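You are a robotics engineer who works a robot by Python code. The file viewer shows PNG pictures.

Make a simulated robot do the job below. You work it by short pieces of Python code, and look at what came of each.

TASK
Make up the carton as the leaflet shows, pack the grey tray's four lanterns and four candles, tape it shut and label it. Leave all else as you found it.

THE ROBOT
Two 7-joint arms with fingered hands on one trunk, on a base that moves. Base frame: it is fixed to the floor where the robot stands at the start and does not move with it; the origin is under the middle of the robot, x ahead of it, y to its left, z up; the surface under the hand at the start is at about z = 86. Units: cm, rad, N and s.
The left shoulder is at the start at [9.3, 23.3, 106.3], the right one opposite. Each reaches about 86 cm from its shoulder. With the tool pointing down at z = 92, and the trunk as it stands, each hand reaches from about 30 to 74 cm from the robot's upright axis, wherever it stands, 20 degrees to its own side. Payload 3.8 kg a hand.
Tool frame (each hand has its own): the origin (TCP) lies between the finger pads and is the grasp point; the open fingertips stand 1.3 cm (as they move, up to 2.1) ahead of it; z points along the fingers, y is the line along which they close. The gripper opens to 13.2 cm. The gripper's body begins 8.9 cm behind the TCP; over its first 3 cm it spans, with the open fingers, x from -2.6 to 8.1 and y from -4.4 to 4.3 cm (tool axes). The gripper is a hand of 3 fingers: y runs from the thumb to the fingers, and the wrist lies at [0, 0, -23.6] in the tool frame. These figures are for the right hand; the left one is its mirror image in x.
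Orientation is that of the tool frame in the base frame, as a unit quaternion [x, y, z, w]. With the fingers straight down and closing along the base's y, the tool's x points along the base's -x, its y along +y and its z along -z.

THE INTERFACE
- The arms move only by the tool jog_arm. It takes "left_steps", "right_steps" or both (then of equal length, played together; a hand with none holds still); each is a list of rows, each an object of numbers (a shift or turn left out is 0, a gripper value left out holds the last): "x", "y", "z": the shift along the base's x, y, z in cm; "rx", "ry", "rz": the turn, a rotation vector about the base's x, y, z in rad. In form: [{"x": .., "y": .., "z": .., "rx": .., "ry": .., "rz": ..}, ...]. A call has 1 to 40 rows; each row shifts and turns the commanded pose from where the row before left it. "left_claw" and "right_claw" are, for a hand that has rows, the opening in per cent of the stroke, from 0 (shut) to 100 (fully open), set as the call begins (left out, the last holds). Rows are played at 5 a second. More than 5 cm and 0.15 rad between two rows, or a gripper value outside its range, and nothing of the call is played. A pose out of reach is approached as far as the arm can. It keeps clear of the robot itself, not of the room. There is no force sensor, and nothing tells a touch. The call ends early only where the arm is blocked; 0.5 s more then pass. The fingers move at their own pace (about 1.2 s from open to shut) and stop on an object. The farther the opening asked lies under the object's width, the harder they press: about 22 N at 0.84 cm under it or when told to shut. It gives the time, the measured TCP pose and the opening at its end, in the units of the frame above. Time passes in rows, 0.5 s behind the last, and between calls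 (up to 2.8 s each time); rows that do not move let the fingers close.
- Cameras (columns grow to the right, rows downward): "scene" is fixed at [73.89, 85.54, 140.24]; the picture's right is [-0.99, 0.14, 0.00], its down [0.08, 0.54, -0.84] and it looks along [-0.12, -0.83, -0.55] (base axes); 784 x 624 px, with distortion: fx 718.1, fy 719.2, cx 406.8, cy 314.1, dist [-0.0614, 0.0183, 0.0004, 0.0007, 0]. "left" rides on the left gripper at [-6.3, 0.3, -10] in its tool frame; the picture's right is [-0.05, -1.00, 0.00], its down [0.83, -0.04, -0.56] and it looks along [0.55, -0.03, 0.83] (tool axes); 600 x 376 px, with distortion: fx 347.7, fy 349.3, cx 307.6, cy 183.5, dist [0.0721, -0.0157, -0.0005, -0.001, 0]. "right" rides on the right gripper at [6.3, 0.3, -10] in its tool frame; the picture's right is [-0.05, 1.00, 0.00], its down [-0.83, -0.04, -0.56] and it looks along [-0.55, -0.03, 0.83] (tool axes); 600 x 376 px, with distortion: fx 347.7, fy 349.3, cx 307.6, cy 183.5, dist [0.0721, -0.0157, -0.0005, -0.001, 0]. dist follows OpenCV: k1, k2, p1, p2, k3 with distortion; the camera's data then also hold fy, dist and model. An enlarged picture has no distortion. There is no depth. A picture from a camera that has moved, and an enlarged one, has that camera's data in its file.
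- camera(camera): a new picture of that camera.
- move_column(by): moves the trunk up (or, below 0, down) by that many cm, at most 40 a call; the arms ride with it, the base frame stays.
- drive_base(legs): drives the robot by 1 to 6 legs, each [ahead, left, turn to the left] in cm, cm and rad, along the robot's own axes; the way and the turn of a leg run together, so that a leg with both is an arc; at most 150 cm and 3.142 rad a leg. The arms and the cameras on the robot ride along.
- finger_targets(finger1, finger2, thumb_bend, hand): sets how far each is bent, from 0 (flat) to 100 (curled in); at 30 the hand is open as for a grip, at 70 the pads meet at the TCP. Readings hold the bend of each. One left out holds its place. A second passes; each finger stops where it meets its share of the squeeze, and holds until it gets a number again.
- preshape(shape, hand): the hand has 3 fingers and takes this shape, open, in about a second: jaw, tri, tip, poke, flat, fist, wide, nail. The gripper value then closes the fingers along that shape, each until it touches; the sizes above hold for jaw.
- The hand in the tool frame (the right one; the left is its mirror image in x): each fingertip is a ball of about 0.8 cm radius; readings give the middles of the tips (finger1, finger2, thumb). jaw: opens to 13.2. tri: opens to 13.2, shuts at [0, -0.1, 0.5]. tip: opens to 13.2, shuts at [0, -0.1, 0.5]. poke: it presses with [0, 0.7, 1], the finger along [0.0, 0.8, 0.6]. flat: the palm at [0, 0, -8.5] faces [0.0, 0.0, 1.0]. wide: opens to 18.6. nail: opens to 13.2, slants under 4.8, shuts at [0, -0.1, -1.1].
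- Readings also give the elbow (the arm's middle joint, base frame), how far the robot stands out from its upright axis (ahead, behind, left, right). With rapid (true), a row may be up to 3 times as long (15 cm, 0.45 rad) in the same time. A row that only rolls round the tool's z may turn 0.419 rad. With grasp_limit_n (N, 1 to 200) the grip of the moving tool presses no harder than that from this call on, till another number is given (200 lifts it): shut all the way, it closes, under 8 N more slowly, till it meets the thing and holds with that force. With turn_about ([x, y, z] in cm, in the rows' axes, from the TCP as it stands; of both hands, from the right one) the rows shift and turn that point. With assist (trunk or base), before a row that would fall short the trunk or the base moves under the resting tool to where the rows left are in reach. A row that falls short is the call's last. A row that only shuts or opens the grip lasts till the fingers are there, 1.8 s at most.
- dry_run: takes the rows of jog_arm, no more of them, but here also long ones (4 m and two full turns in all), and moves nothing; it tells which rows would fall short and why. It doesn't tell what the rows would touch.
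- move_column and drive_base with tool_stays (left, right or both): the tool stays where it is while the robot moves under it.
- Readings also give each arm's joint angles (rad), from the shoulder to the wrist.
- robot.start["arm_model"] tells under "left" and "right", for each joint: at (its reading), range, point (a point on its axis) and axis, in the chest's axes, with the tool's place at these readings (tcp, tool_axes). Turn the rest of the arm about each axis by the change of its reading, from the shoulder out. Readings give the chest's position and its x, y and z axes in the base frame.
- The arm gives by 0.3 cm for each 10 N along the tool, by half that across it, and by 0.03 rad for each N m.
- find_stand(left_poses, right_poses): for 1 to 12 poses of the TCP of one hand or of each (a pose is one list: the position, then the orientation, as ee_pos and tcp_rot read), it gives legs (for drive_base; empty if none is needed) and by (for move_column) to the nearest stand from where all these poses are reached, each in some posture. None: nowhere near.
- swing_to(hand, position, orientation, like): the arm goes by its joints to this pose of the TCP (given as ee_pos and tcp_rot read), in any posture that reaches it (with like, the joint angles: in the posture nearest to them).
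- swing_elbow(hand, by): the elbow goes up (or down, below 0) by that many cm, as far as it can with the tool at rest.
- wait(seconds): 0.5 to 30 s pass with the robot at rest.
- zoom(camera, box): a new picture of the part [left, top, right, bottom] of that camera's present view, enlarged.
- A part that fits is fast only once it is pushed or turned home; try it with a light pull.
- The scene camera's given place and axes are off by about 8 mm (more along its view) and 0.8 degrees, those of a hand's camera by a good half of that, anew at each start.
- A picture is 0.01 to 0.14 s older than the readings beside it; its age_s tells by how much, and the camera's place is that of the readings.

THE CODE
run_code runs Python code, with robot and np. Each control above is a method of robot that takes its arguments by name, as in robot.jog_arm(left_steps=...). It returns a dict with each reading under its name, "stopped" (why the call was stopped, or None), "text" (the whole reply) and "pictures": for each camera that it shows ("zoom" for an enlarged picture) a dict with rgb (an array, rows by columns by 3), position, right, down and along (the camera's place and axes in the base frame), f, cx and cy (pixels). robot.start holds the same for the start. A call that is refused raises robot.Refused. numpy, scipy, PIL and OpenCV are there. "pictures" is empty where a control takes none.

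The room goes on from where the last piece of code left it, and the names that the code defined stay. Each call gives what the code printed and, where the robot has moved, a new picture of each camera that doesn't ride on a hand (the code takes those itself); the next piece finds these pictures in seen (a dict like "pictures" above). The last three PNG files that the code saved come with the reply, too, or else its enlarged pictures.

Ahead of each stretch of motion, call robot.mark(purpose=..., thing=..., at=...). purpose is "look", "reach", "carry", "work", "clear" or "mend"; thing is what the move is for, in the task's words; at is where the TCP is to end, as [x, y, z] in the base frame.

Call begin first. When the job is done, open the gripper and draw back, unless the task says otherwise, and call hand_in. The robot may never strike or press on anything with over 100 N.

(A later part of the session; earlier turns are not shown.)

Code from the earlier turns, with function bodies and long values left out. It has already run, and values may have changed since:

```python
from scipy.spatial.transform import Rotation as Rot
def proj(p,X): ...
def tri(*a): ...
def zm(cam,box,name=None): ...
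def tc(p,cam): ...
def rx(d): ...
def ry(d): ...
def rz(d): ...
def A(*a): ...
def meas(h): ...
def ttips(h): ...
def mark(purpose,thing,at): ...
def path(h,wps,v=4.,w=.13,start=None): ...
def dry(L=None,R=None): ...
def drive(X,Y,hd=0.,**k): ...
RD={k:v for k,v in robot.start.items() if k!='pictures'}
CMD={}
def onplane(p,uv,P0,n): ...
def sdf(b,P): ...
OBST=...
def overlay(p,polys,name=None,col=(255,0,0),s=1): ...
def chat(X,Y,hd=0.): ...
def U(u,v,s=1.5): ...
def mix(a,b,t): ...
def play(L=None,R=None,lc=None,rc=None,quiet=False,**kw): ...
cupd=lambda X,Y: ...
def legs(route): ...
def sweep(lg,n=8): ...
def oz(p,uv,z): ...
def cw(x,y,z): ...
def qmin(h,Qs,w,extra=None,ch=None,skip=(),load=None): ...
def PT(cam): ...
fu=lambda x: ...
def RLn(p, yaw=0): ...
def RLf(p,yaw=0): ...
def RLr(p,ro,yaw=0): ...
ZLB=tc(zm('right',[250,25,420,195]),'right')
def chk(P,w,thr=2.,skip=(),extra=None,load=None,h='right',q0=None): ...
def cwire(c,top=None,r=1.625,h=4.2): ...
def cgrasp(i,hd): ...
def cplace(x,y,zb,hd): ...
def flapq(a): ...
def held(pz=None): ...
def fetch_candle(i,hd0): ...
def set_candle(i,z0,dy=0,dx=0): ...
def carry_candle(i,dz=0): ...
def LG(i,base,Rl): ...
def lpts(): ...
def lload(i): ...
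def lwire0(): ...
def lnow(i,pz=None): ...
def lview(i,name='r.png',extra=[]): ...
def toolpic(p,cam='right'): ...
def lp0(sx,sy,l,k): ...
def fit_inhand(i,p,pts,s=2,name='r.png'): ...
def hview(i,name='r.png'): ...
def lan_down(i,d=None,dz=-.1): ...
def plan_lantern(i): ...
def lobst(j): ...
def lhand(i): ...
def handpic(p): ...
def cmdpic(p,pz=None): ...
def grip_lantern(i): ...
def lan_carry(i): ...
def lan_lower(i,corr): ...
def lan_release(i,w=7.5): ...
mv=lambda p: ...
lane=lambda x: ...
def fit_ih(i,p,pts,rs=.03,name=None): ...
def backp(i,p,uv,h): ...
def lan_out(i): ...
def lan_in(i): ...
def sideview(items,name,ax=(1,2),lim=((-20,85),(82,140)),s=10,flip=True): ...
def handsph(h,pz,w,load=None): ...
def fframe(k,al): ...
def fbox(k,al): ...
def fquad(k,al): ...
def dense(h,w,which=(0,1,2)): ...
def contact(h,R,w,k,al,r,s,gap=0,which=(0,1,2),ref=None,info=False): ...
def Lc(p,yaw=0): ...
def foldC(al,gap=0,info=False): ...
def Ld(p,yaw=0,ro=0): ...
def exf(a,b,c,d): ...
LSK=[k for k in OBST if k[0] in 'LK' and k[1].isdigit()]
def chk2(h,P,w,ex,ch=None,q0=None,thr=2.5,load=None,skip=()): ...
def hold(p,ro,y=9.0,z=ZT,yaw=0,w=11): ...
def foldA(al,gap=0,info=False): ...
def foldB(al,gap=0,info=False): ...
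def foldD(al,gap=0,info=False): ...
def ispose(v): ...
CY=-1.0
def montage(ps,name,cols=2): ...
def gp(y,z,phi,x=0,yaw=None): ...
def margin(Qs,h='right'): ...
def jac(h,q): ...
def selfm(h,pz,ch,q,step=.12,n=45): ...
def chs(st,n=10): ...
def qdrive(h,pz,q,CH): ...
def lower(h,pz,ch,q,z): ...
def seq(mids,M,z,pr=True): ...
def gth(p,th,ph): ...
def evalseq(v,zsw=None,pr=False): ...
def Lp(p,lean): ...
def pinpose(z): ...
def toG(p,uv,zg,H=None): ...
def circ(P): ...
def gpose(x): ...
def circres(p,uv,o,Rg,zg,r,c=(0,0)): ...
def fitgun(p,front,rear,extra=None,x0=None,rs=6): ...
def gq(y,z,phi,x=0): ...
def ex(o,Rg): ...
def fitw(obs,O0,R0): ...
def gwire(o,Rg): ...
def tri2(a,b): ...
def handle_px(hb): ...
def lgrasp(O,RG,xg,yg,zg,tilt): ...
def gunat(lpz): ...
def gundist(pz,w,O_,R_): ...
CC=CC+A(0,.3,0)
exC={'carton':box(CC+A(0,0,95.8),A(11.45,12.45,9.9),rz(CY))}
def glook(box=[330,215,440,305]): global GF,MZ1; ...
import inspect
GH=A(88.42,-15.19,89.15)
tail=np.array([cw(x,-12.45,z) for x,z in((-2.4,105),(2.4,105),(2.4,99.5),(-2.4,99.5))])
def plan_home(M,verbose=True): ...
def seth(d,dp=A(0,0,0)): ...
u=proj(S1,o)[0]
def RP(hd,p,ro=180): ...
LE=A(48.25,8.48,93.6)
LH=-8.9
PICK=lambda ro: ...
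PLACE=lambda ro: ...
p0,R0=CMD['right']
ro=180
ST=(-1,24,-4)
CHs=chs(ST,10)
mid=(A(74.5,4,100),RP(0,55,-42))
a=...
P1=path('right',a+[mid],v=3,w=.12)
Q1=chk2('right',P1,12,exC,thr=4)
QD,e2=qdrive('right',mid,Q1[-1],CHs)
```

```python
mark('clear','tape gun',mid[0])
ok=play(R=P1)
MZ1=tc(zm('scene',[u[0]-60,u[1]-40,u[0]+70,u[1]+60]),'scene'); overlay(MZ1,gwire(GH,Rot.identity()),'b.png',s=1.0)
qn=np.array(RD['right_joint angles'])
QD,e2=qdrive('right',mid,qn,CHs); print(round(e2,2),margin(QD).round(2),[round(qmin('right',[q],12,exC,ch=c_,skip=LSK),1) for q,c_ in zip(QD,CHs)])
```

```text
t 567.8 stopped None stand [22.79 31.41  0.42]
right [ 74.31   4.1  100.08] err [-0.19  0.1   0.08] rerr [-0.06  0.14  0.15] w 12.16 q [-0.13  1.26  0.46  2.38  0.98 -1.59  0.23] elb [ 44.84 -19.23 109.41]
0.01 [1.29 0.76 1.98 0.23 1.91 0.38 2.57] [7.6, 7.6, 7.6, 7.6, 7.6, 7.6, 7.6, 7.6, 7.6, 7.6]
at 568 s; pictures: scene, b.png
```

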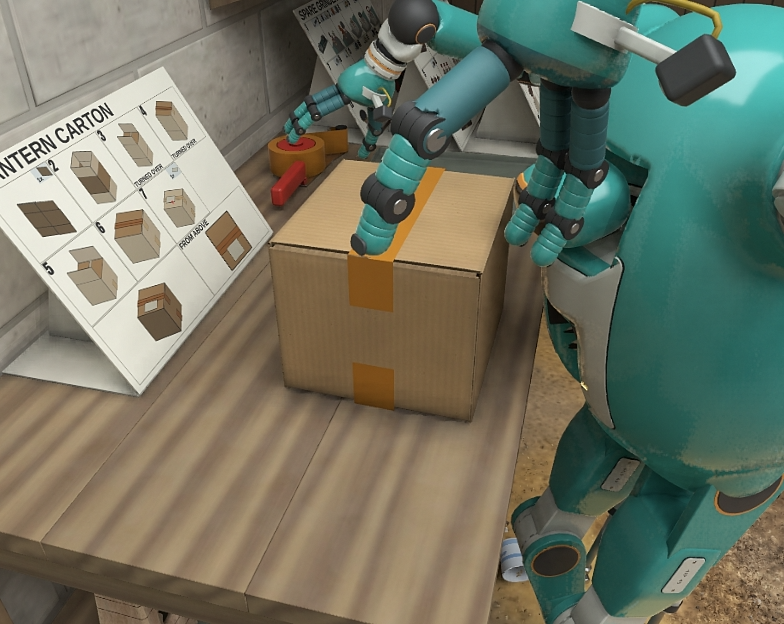

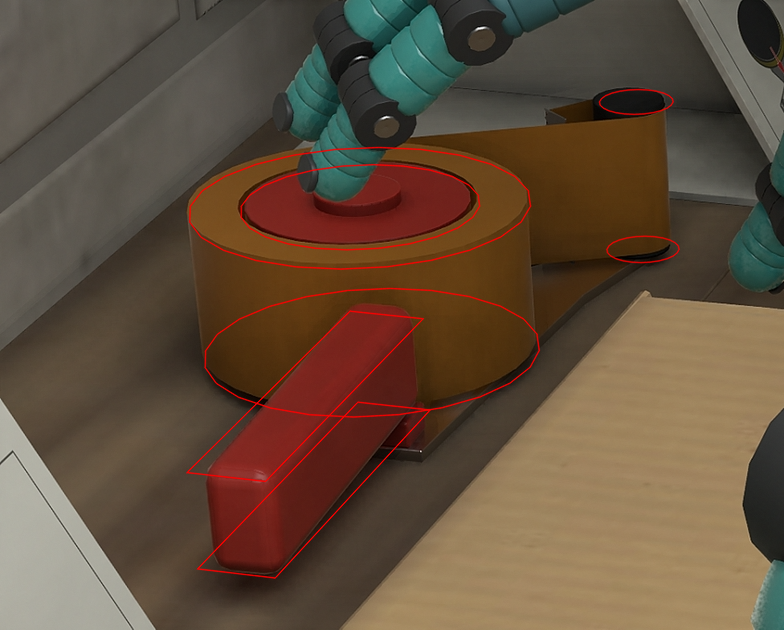

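```python
mark('reach','label',PICK(180)[0])
drive(-1,24,np.radians(-4),tool_stays='right')
PRE=(A(42,8.5,98.5),RP(-3,2,-180))
P2=path('right',[(A(63,2.5,103),RP(3,28,-98)),(A(51,4,102),RP(3,10,-150)),PRE],v=4,w=.14); Q2=chk2('right',P2,6,exC,thr=5); print(margin(Q2).round(2))
GF=PT('right')
for i,pz in enumerate(P2):
    cp=cmdpic(GF,pz); print(i,cp['position'].round(0),proj(cp,tail.mean(0)).round(0),proj(cp,LE).round(0))
dry(R=P2)
```

```text
t 573.7 stopped None stand [-1.68 24.19 -0.07]
left [ 34.39  52.33 123.18] err [0. 0. 0.] rerr [0. 0. 0.] w 11.0 q [ 2.25  1.76 -1.37  2.18 -1.18  1.69  1.43] elb [ 10.61  75.63 133.94]
right [73.74  4.07 99.94] err [0. 0. 0.] rerr [0. 0. 0.] w 12.16 q [ 1.51  0.36 -0.63  0.55  0.77 -1.15 -0.42] elb [ 31.22  -1.83 116.18]
r 19 e0.00 dq 0.29 q2 0.45..1.08 q4 0.84..2.35 |q5| 0.71 |q6| 1.72 |q7| 1.48 elb [ 19. -20. 104.] {'printer': (3.2, 15, 20), 'label': (2.0, 16, 20)}
[1.56 0.85 1.08 0.16 2.15 0.29 1.52]
0 [ 62.   9. 105.] [[-10000. -10000.]] [[-10000. -10000.]]
1 [ 60.   8. 105.] [[-10000. -10000.]] [[-10000. -10000.]]
2 [ 58.   7. 104.] [[-10000. -10000.]] [[-10000. -10000.]]
3 [ 56.   6. 103.] [[-10000. -10000.]] [[-10000. -10000.]]
4 [ 55.   5. 103.] [[-10000. -10000.]] [[-10000. -10000.]]
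5 [ 53.   4. 102.] [[-10000. -10000.]] [[-10000. -10000.]]
6 [ 52.   2. 102.] [[-10000. -10000.]] [[-10000. -10000.]]
7 [ 50.   1. 102.] [[-10000. -10000.]] [[-10000. -10000.]]
8 [ 49.   1. 101.] [[-10000. -10000.]] [[-10000. -10000.]]
9 [ 47.   0. 101.] [[-10000. -10000.]] [[-10000. -10000.]]
10 [ 46.  -0. 100.] [[786. 401.]] [[-10000. -10000.]]
11 [ 44.  -1. 100.] [[664. 395.]] [[-10000. -10000.]]
12 [ 43.  -2. 100.] [[572. 382.]] [[840. 119.]]
13 [ 42.  -2. 100.] [[502. 365.]] [[714. 160.]]
14 [ 40.  -3. 100.] [[446. 346.]] [[628. 178.]]
15 [ 38.  -1. 100.] [[389. 331.]] [[536. 169.]]
16 [36. -0. 99.] [[342. 311.]] [[474. 154.]]
17 [33.  1. 99.] [[304. 287.]] [[431. 135.]]
18 [31.  2. 99.] [[273. 260.]] [[402. 115.]]
every row is in reach
right fingertips at the last pose, as now bent (base frame): [[41.7, -9.3, 91.5], [42.7, -7.1, 91.5], [42.6, -8.4, 105.6]]
at 574 s; pictures: scene
```

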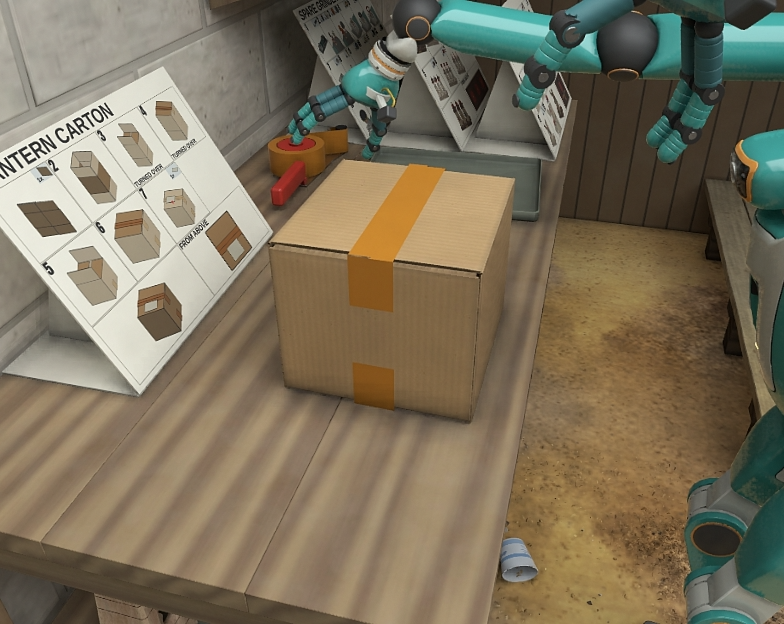

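```python
ZTOP=tc(zm('scene',[335,150,525,300]),'scene'); overlay(ZTOP,[],'c.png',s=1.3)
P2=path('right',[(A(63,2.5,104),RP(3,28,-98)),(A(51,4,103.5),RP(3,10,-150)),PRE],v=4,w=.14); Q2=chk2('right',P2,4,exC,thr=5)
mark('reach','label',PICK(180)[0])
ok=play(R=P2,rc=19)
RA=PT('right'); 
LC=np.array([(47.76,4.57,93.6),(48.74,12.39,93.6),(60.12,10.51,93.6),(59.06,2.93,93.6)])
overlay(RA,[LC,tail],'a.png',s=2)
```

```text
r 19 e0.00 dq 0.29 q2 0.45..1.10 q4 0.84..2.36 |q5| 0.72 |q6| 1.72 |q7| 1.48 elb [ 19. -20. 104.] {'label': (3.6, 16, 21)}
t 578.1 stopped None stand [-1.68 24.19 -0.07]
right [41.91  8.35 98.89] err [-0.09 -0.15  0.39] rerr [ 0.05  0.18 -0.25] w 2.58 q [ 0.96  0.85 -1.5   2.37 -0.67 -1.74 -1.47] elb [ 19.71 -19.77 104.17]
at 578 s; pictures: scene, c.png, a.png
```

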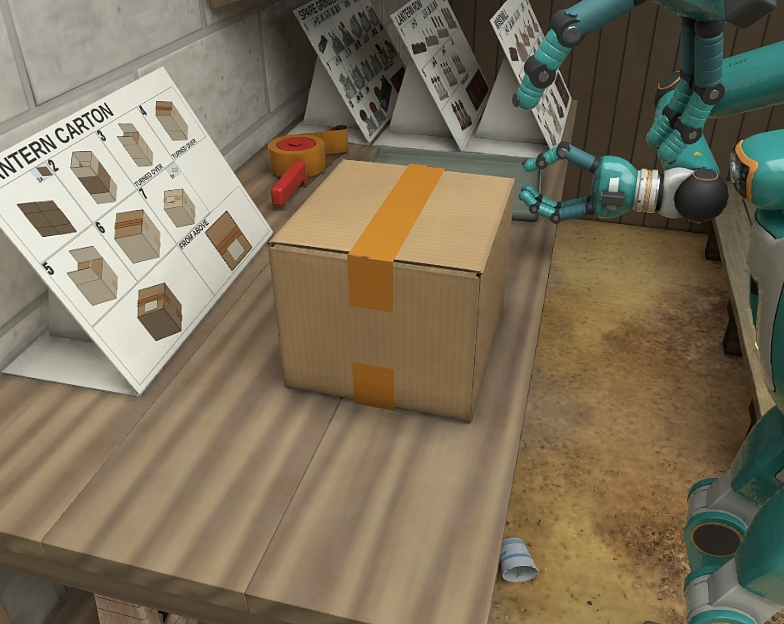

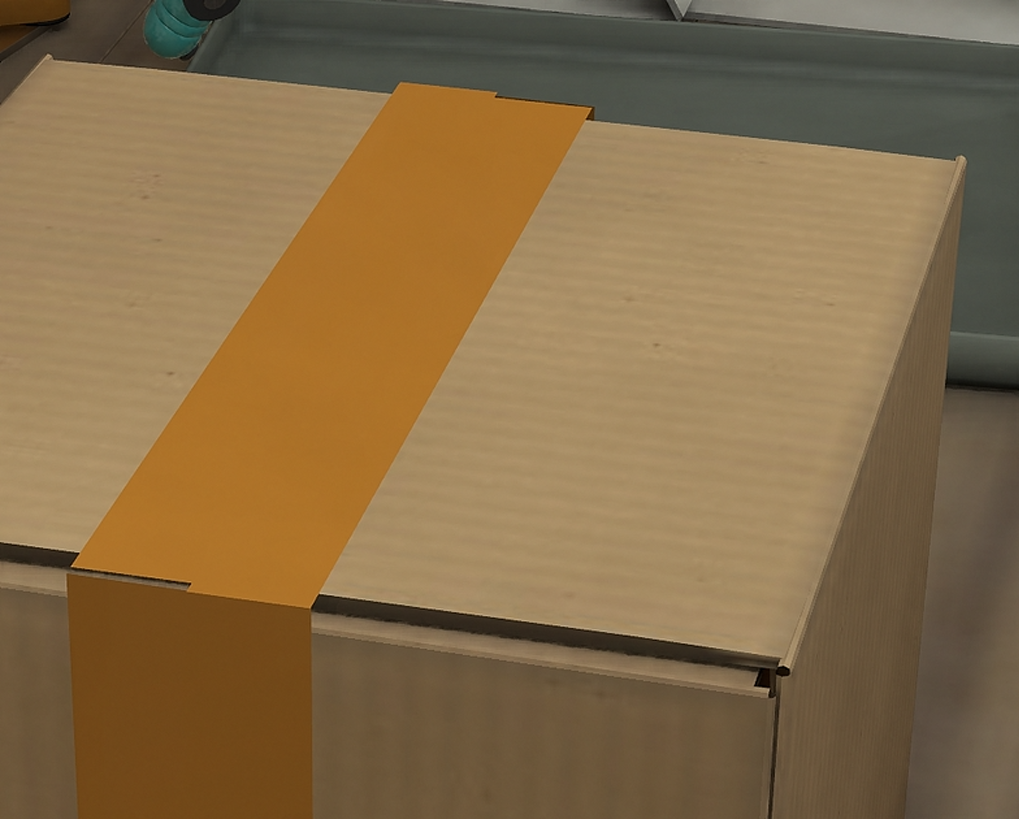

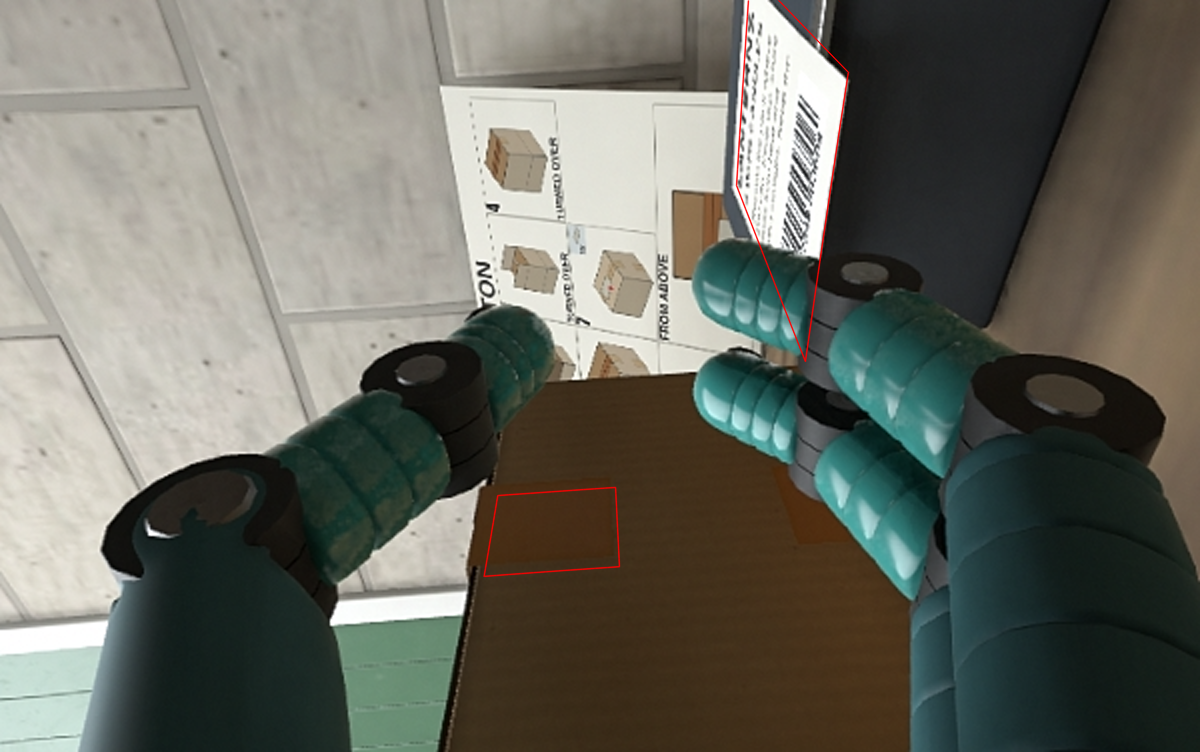

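```python
ZR=tc(zm('right',[215,205,435,343]),'right'); q=dict(ZR); q['rgb']=np.clip(ZR['rgb'].astype(float)*2.6,0,255).astype(np.uint8); overlay(q,[],'a.png',s=1.7)
ZL=tc(zm('right',[290,0,510,138]),'right'); overlay(ZL,[LC],'b.png',s=1.7)
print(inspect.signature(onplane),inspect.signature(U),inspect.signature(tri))
```

```text
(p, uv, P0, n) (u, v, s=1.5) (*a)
at 578 s; pictures: a.png, b.png
```

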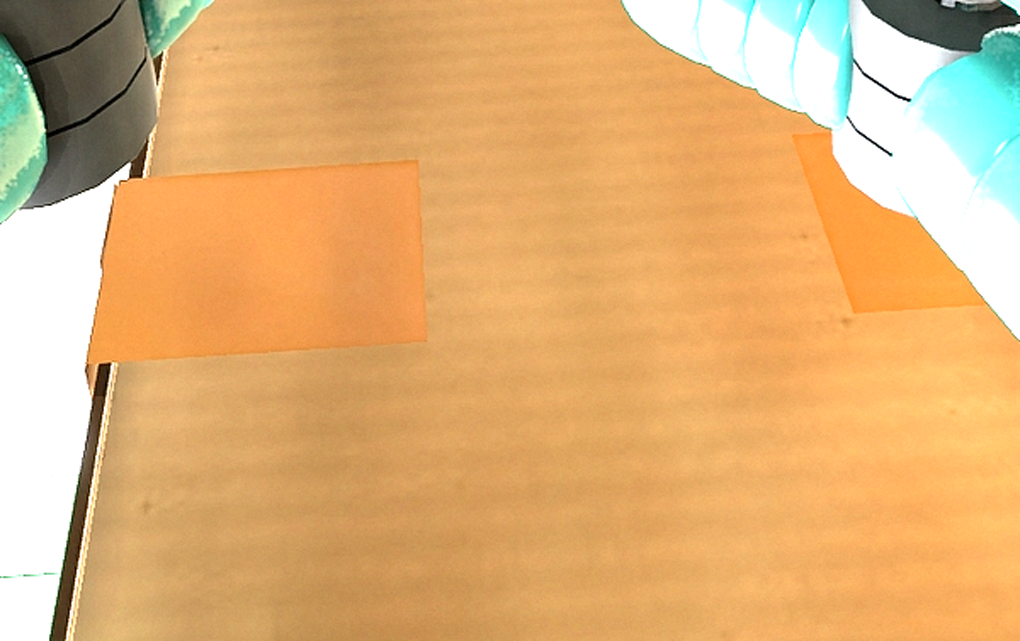

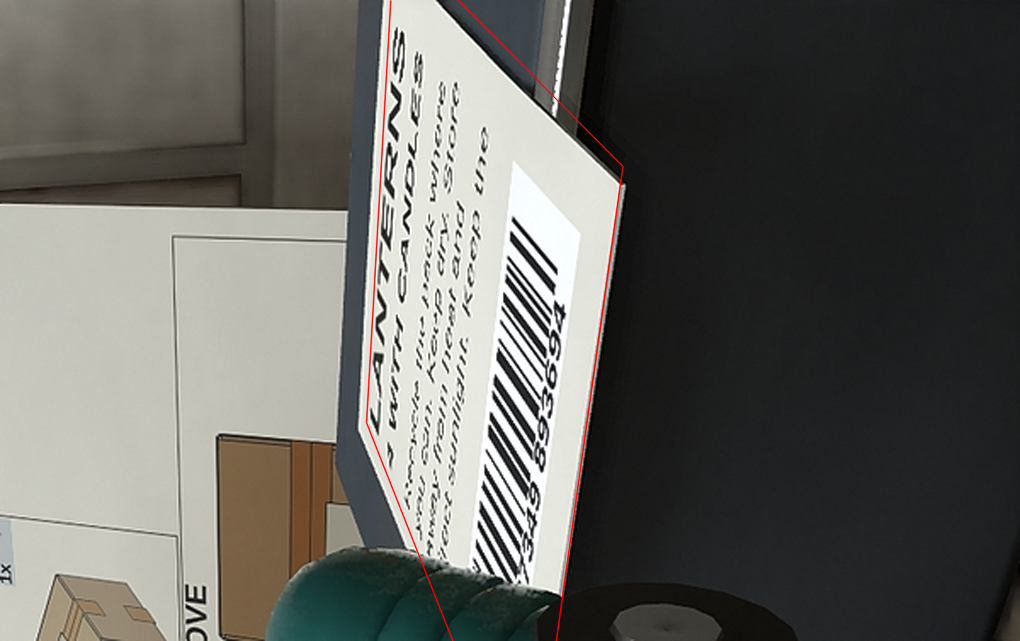

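```python
def lc(P): return rz(-CY).apply(np.array(P)-CC)
nW=rz(CY).apply(A(0,1,0))
for uv in [(120,182),(417,160),(427,341),(88,363),(793,135),(855,313)]:
    print(lc(onplane(ZR,U(*uv,1.7),cw(0,-12.45,100),nW)).round(2))
print('label',tri((ZL,U(622,186,1.7)),(ZLB,(276,26))),tri((ZL,U(358,430,1.7)),(ZLB,(331,304))))
for z in (93.6,93.8): print(z,[oz(ZLB,uv,z).round(2).tolist() for uv in [(276,26),(448,86),(331,304),(182,270)]], [oz(ZL,U(*uv,1.7),z).round(2).tolist() for uv in [(622,186),(358,430)]])
for z in (105.6,105.9):
    print(z,[lc(oz(ZTOP,U(*uv,1.3),z)).round(2).tolist()[:2] for uv in [(318,595),(584,121),(780,657),(955,160),(789,668),(966,160),(80,553),(394,94),(48,58)]])
```

```text
[  3.02 -12.45 105.79]
[  3.09 -12.45  99.72]
[ -1.84 -12.45  99.67]
[ -1.83 -12.45 105.73]
[  3.09 -12.45  92.03]
[ -1.85 -12.45  92.03]
label (array([47.57,  4.71, 93.65]), [0.0, 0.0]) (array([59.87, 10.51, 93.78]), [0.04, 0.04])
93.6 [[47.58, 4.72, 93.6], [48.66, 12.2, 93.6], [60.0, 10.54, 93.6], [59.0, 3.0, 93.6]] [[47.72, 4.74, 93.6], [60.88, 10.86, 93.6]]
93.8 [[47.52, 4.68, 93.8], [48.6, 12.11, 93.8], [59.86, 10.46, 93.8], [58.87, 2.97, 93.8]] [[47.12, 4.64, 93.8], [59.8, 10.54, 93.8]]
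105.6 [[-2.38, 11.74], [-2.19, -11.89], [-11.11, 11.68], [-10.98, -11.96], [-11.34, 12.03], [-11.23, -12.03], [2.43, 11.39], [2.56, -12.27], [11.3, -12.18]]
105.9 [[-2.52, 12.25], [-2.34, -11.17], [-11.18, 12.19], [-11.06, -11.25], [-11.41, 12.54], [-11.3, -11.32], [2.24, 11.91], [2.37, -11.55], [11.03, -11.47]]
at 578 s; pictures: none, as the robot has not moved
```

```python
LE=A(48.10,8.44,93.64); LH=-8.5; dL=rz(LH).apply(A(1,0,0))
LC=np.array([(47.56,4.70,93.68),(48.64,12.17,93.68),(59.95,10.52,93.7),(58.95,2.99,93.7)])
print('bar',[round(float((oz(ZLB,uv,93.55)-LE)@dL),2) for uv in [(224,77),(219,93),(443,147),(436,163)]], round(float((oz(ZL,U(578,135,1.7),93.6)-LE)@dL),2))
RK=RP(LH,3,180); PK=lambda d,dz=0:(LE+dL*d+A(0,0,dz),RK)
P=path('right',[PK(-4.2,1.0),PK(-2.2)],v=2.2); chk2('right',P,2.6,exC,thr=3)
ok=play(R=P)
RB=PT('right'); overlay(RB,[LC],'a.png',s=2); print(ttips('right'))
```

```text
bar [2.49, 3.16, 2.43, 3.19] 1.7
r 4 e0.00 dq 0.10 q2 0.72..0.78 q4 2.10..2.26 |q5| 0.68 |q6| 1.76 |q7| 1.46 elb [ 20. -17. 101.] {'table': (1.9, 3, 32), 'label': (1.9, 3, 36)}
t 579.4 stopped None stand [-1.68 24.19 -0.07]
right [45.83  8.53 93.84] err [-0.09 -0.23  0.2 ] rerr [-0.25 -0.23  0.06] w 2.58 q [ 0.95  0.73 -1.49  2.11 -0.65 -1.71 -1.4 ] elb [ 20.72 -16.94 101.88]
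[[46.06  7.33 91.79]
 [46.43  9.66 91.74]
 [46.36  8.49 95.95]]
at 579 s; pictures: scene, a.png
```

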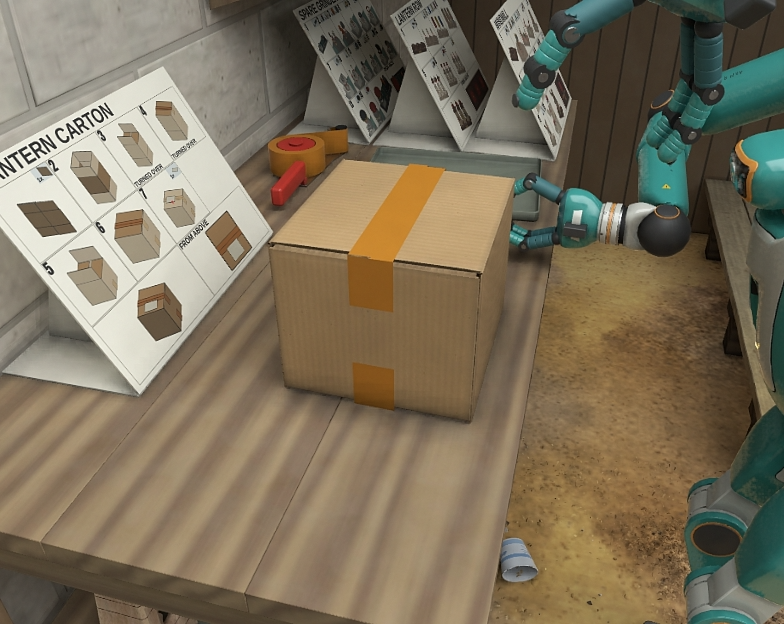

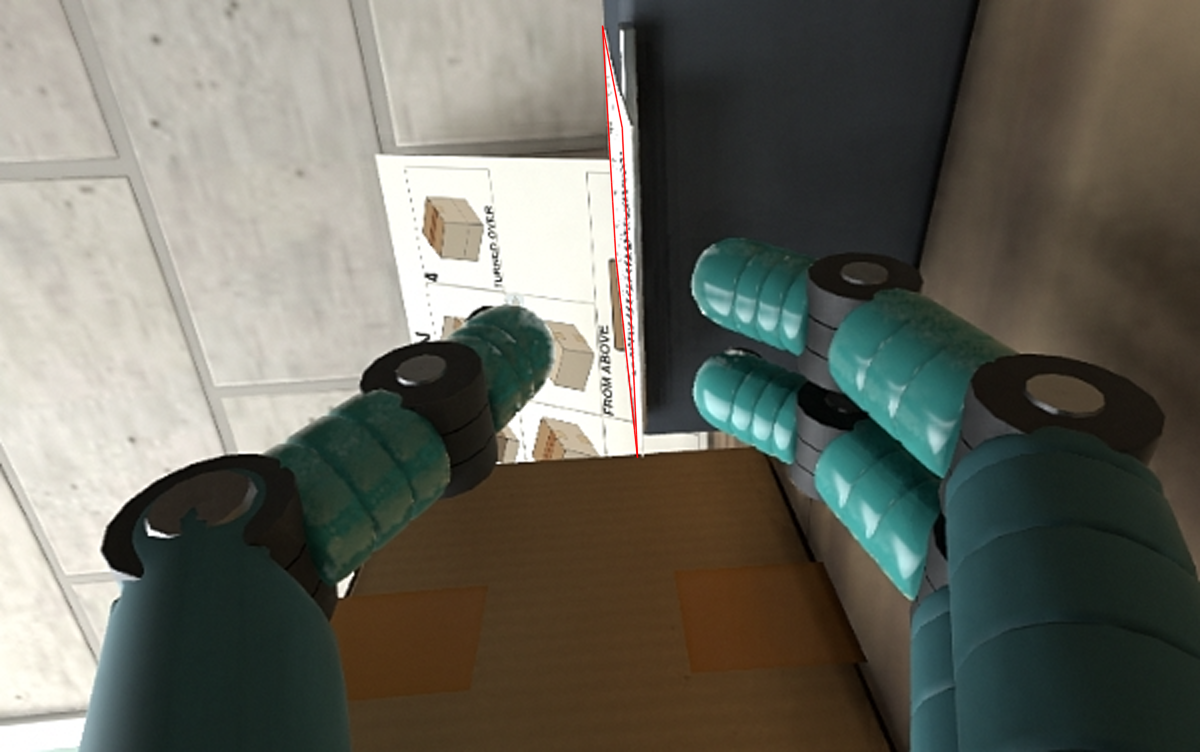

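```python
ZB=tc(zm('right',[210,40,430,240]),'right'); overlay(ZB,[LC],'a.png',s=2); print(ZB['rgb'].shape); print(meas('right')[0],CMD['right'][0])
```

```text
(377, 600, 3)
[45.83  8.53 93.84] [45.92  8.77 93.64]
at 579 s; pictures: a.png
```

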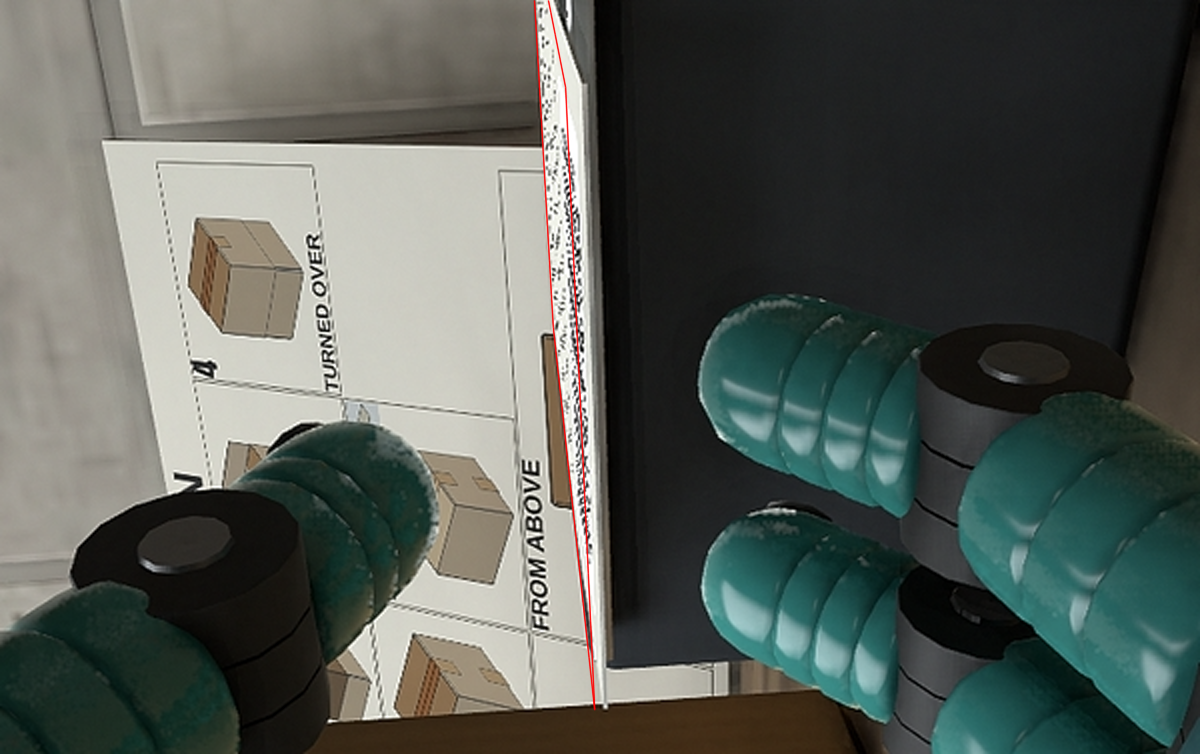

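```python
P=path('right',[PK(-1.0,-.27),PK(.6,-.27)],v=1.3)
ok=play(R=P)
RC1=PT('right')
ok=play(R=[P[-1]],rc=0)
RC2=PT('right'); montage([RC1,RC2],'a.png'); overlay(RC2,[LC],'b.png',s=2); print(ttips('right'))
```

```text
t 580.4 stopped None stand [-1.68 24.19 -0.07]
right [48.54  8.18 93.42] err [-0.15 -0.17  0.05] rerr [-0.25 -0.23  0.06] w 2.58 q [ 0.97  0.73 -1.46  2.03 -0.62 -1.63 -1.37] elb [ 20.77 -17.   102.29]
t 582.1 stopped None stand [-1.68 24.19 -0.07]
right [48.57  8.14 93.4 ] err [-0.13 -0.21  0.03] rerr [-0.31 -0.18 -0.01] w 0.0 q [ 0.97  0.73 -1.46  2.03 -0.62 -1.63 -1.37] elb [ 20.68 -16.82 102.29]
[[48.86  6.92 92.97]
 [49.3   9.25 92.95]
 [48.89  8.15 94.13]]
at 582 s; pictures: scene, a.png, b.png
```

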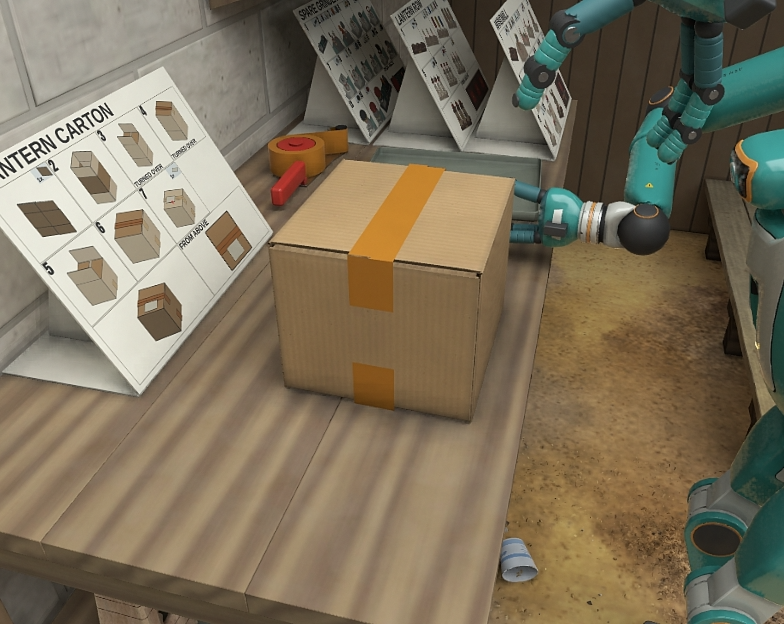

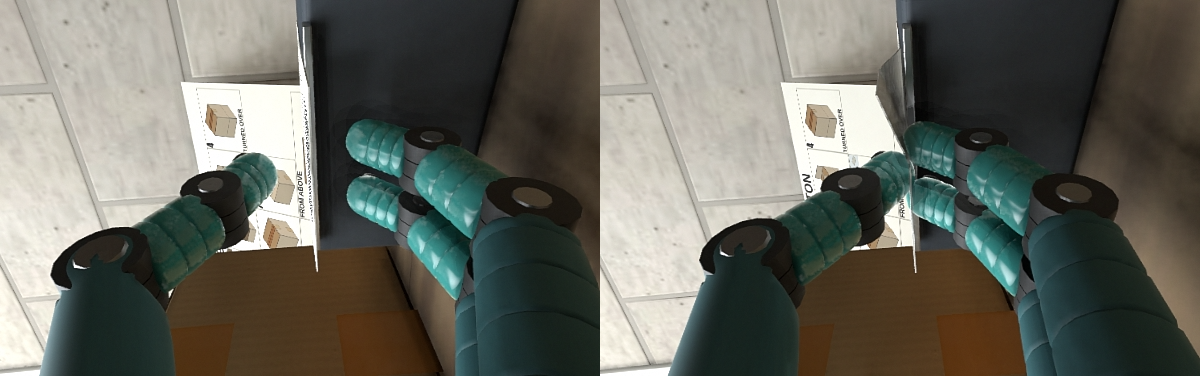

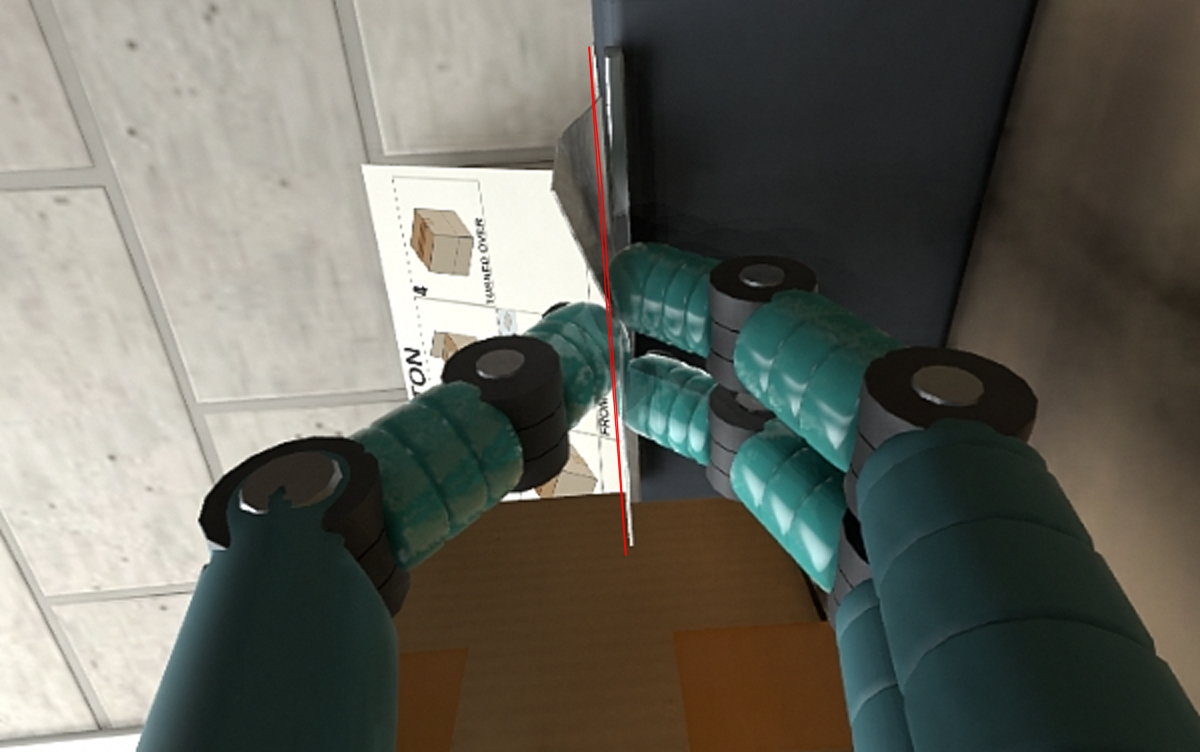

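```python
ZC=tc(zm('right',[200,20,420,290]),'right'); q=dict(ZC); q['rgb']=np.clip(ZC['rgb'].astype(float)*1.5,0,255).astype(np.uint8); overlay(q,[],'a.png',s=2)
ZC2=tc(zm('right',[255,115,365,215]),'right'); q=dict(ZC2); q['rgb']=np.clip(ZC2['rgb'].astype(float)*1.6,0,255).astype(np.uint8); overlay(q,[],'b.png',s=2)
LF=PT('left'); overlay(LF,[LC],'c.png',s=1.5)
print(RD['right_bend'],RD['right_width'])
```

```text
[71.0, 71.0, 70.0] 0.0
at 582 s; pictures: a.png, b.png, c.png
```

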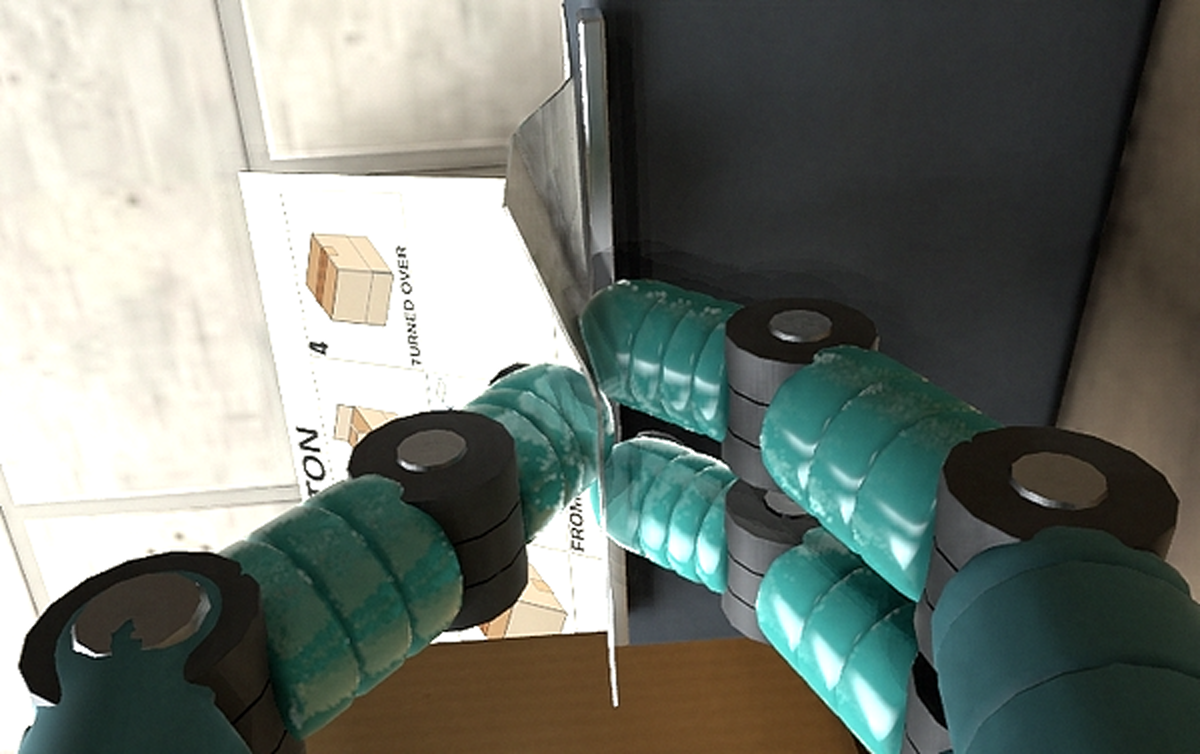

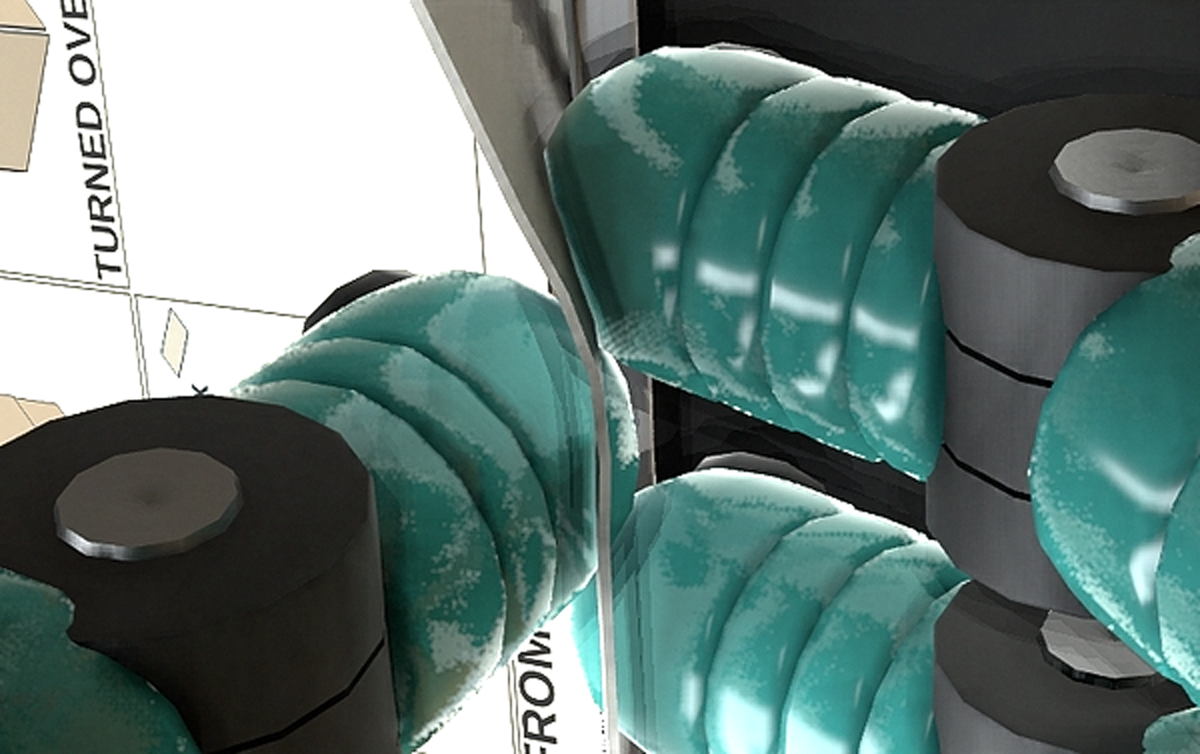

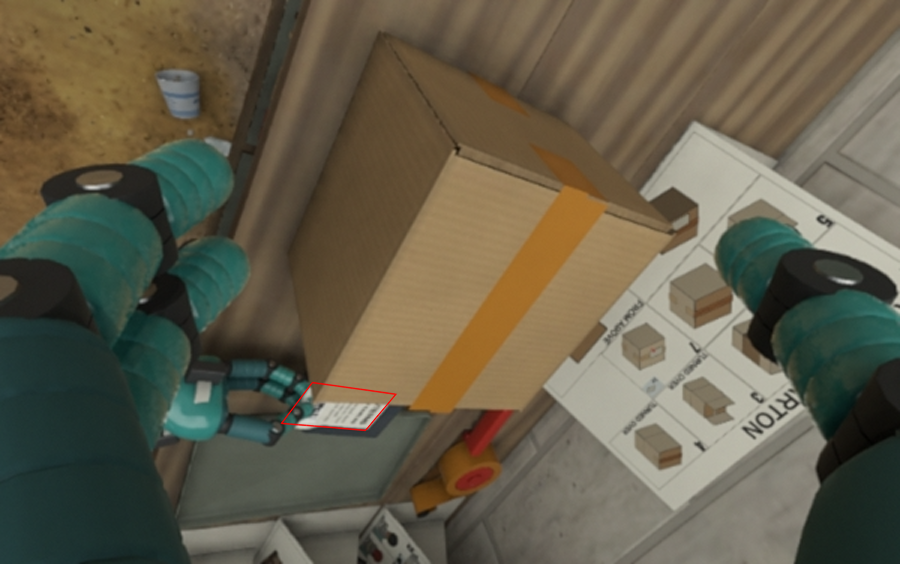

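```python
ZP0=tc(zm('left',[165,235,285,310]),'left')
PKp=lambda d,dz,p:(LE+dL*d+A(0,0,dz),RP(LH,p,180))
P=path('right',[PKp(.85,1.7,14)],v=.7,w=.07); chk2('right',P,0,exC,thr=1.5)
mark('work','label: peel it off the printer',P[-1][0])
ok=play(R=P)
RC3=PT('right'); overlay(RC3,[LC],'a.png',s=2)
ZP1=tc(zm('left',[165,235,285,310]),'left'); montage([ZP0,ZP1],'b.png')
```

```text
r 3 e0.00 dq 0.11 q2 0.74..0.77 q4 2.07..2.14 |q5| 0.51 |q6| 1.63 |q7| 1.48 elb [ 22. -18. 105.] {'printer': (1.2, 1, 20), 'label': (-0.7, 1, 28)}
t 583.2 stopped None stand [-1.68 24.19 -0.07]
right [48.85  8.06 95.39] err [-0.09 -0.25  0.05] rerr [ 0.06 -0.    0.17] w 0.0 q [ 1.02  0.78 -1.34  2.15 -0.31 -1.63 -1.48] elb [ 21.74 -17.96 104.61]
at 583 s; pictures: scene, a.png, b.png
```

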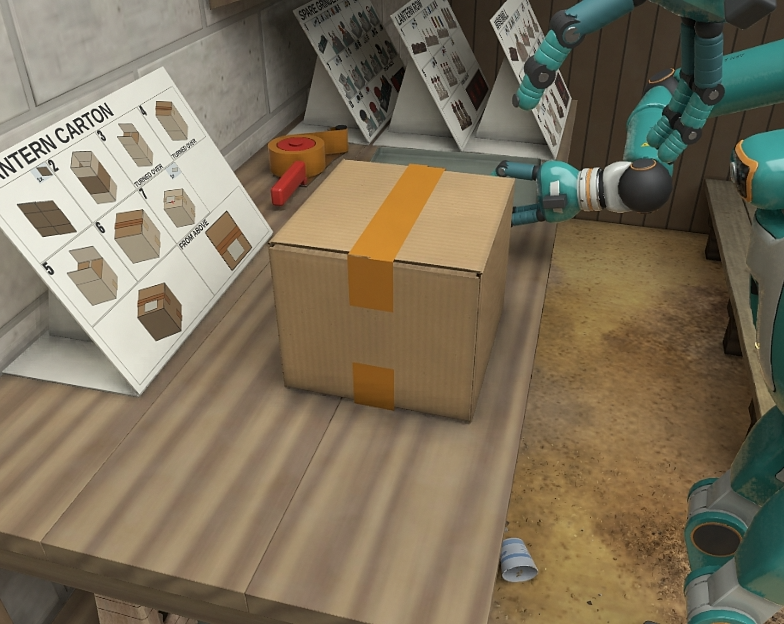

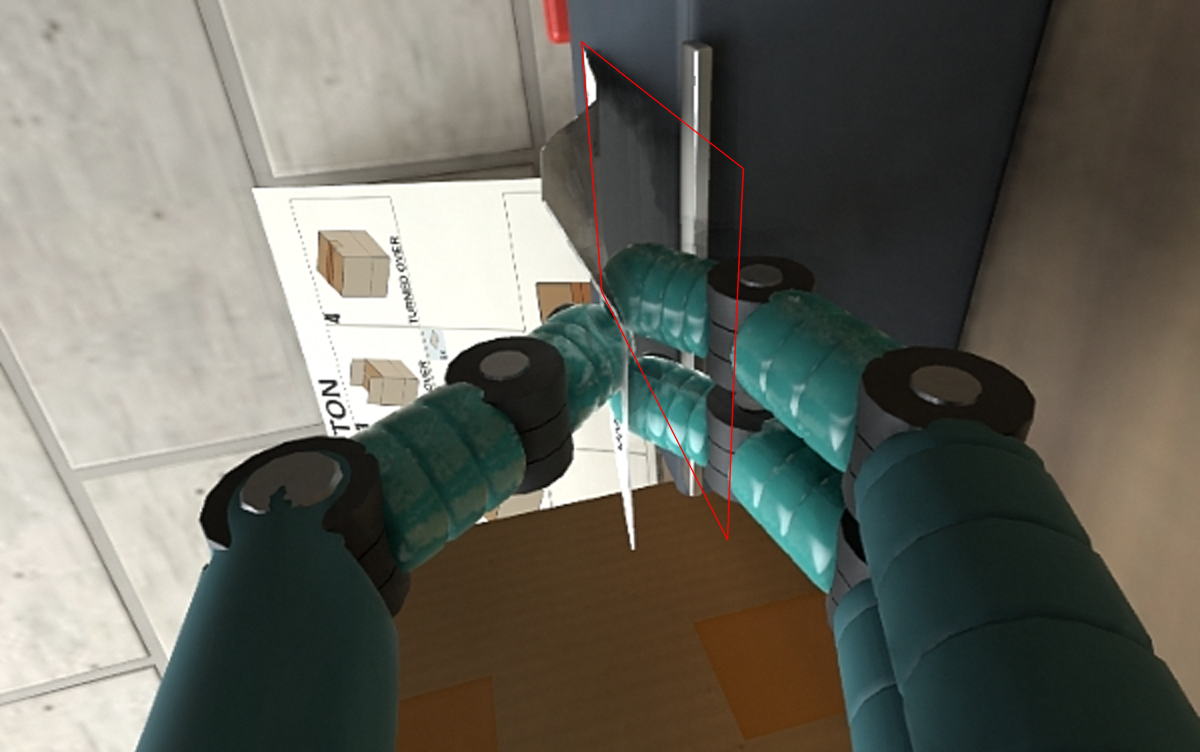

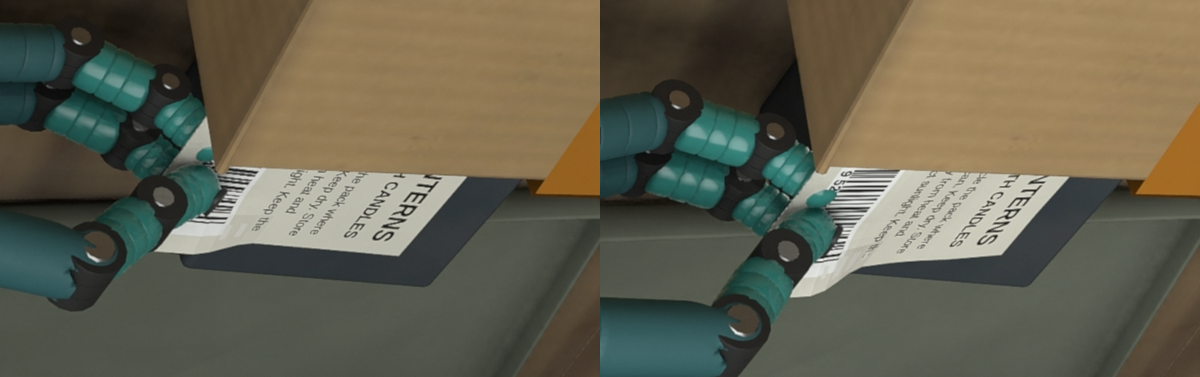

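```python
P=path('right',[PKp(1.3,3.8,20),PKp(1.3,5.6,20)],v=.9,w=.07); chk2('right',P,0,exC,thr=1.5)
mark('work','label: peel it off the printer',P[-1][0])
ok=play(R=P)
RC3=PT('right'); overlay(RC3,[LC],'a.png',s=2)
ZP2=tc(zm('left',[165,240,285,315]),'left'); montage([ZP1,ZP2],'b.png')
```

```text
r 5 e0.00 dq 0.07 q2 0.78..0.81 q4 2.16..2.21 |q5| 0.24 |q6| 1.66 |q7| 1.56 elb [ 23. -18. 108.] {'label': (-0.0, 0, 21)}
t 584.6 stopped None stand [-1.68 24.19 -0.07]
right [49.21  8.15 99.35] err [-0.17 -0.1   0.11] rerr [-0.08  0.05  0.13] w 0.0 q [ 1.11  0.81 -1.22  2.22 -0.05 -1.67 -1.56] elb [ 23.08 -18.1  107.69]
at 585 s; pictures: scene, a.png, b.png
```

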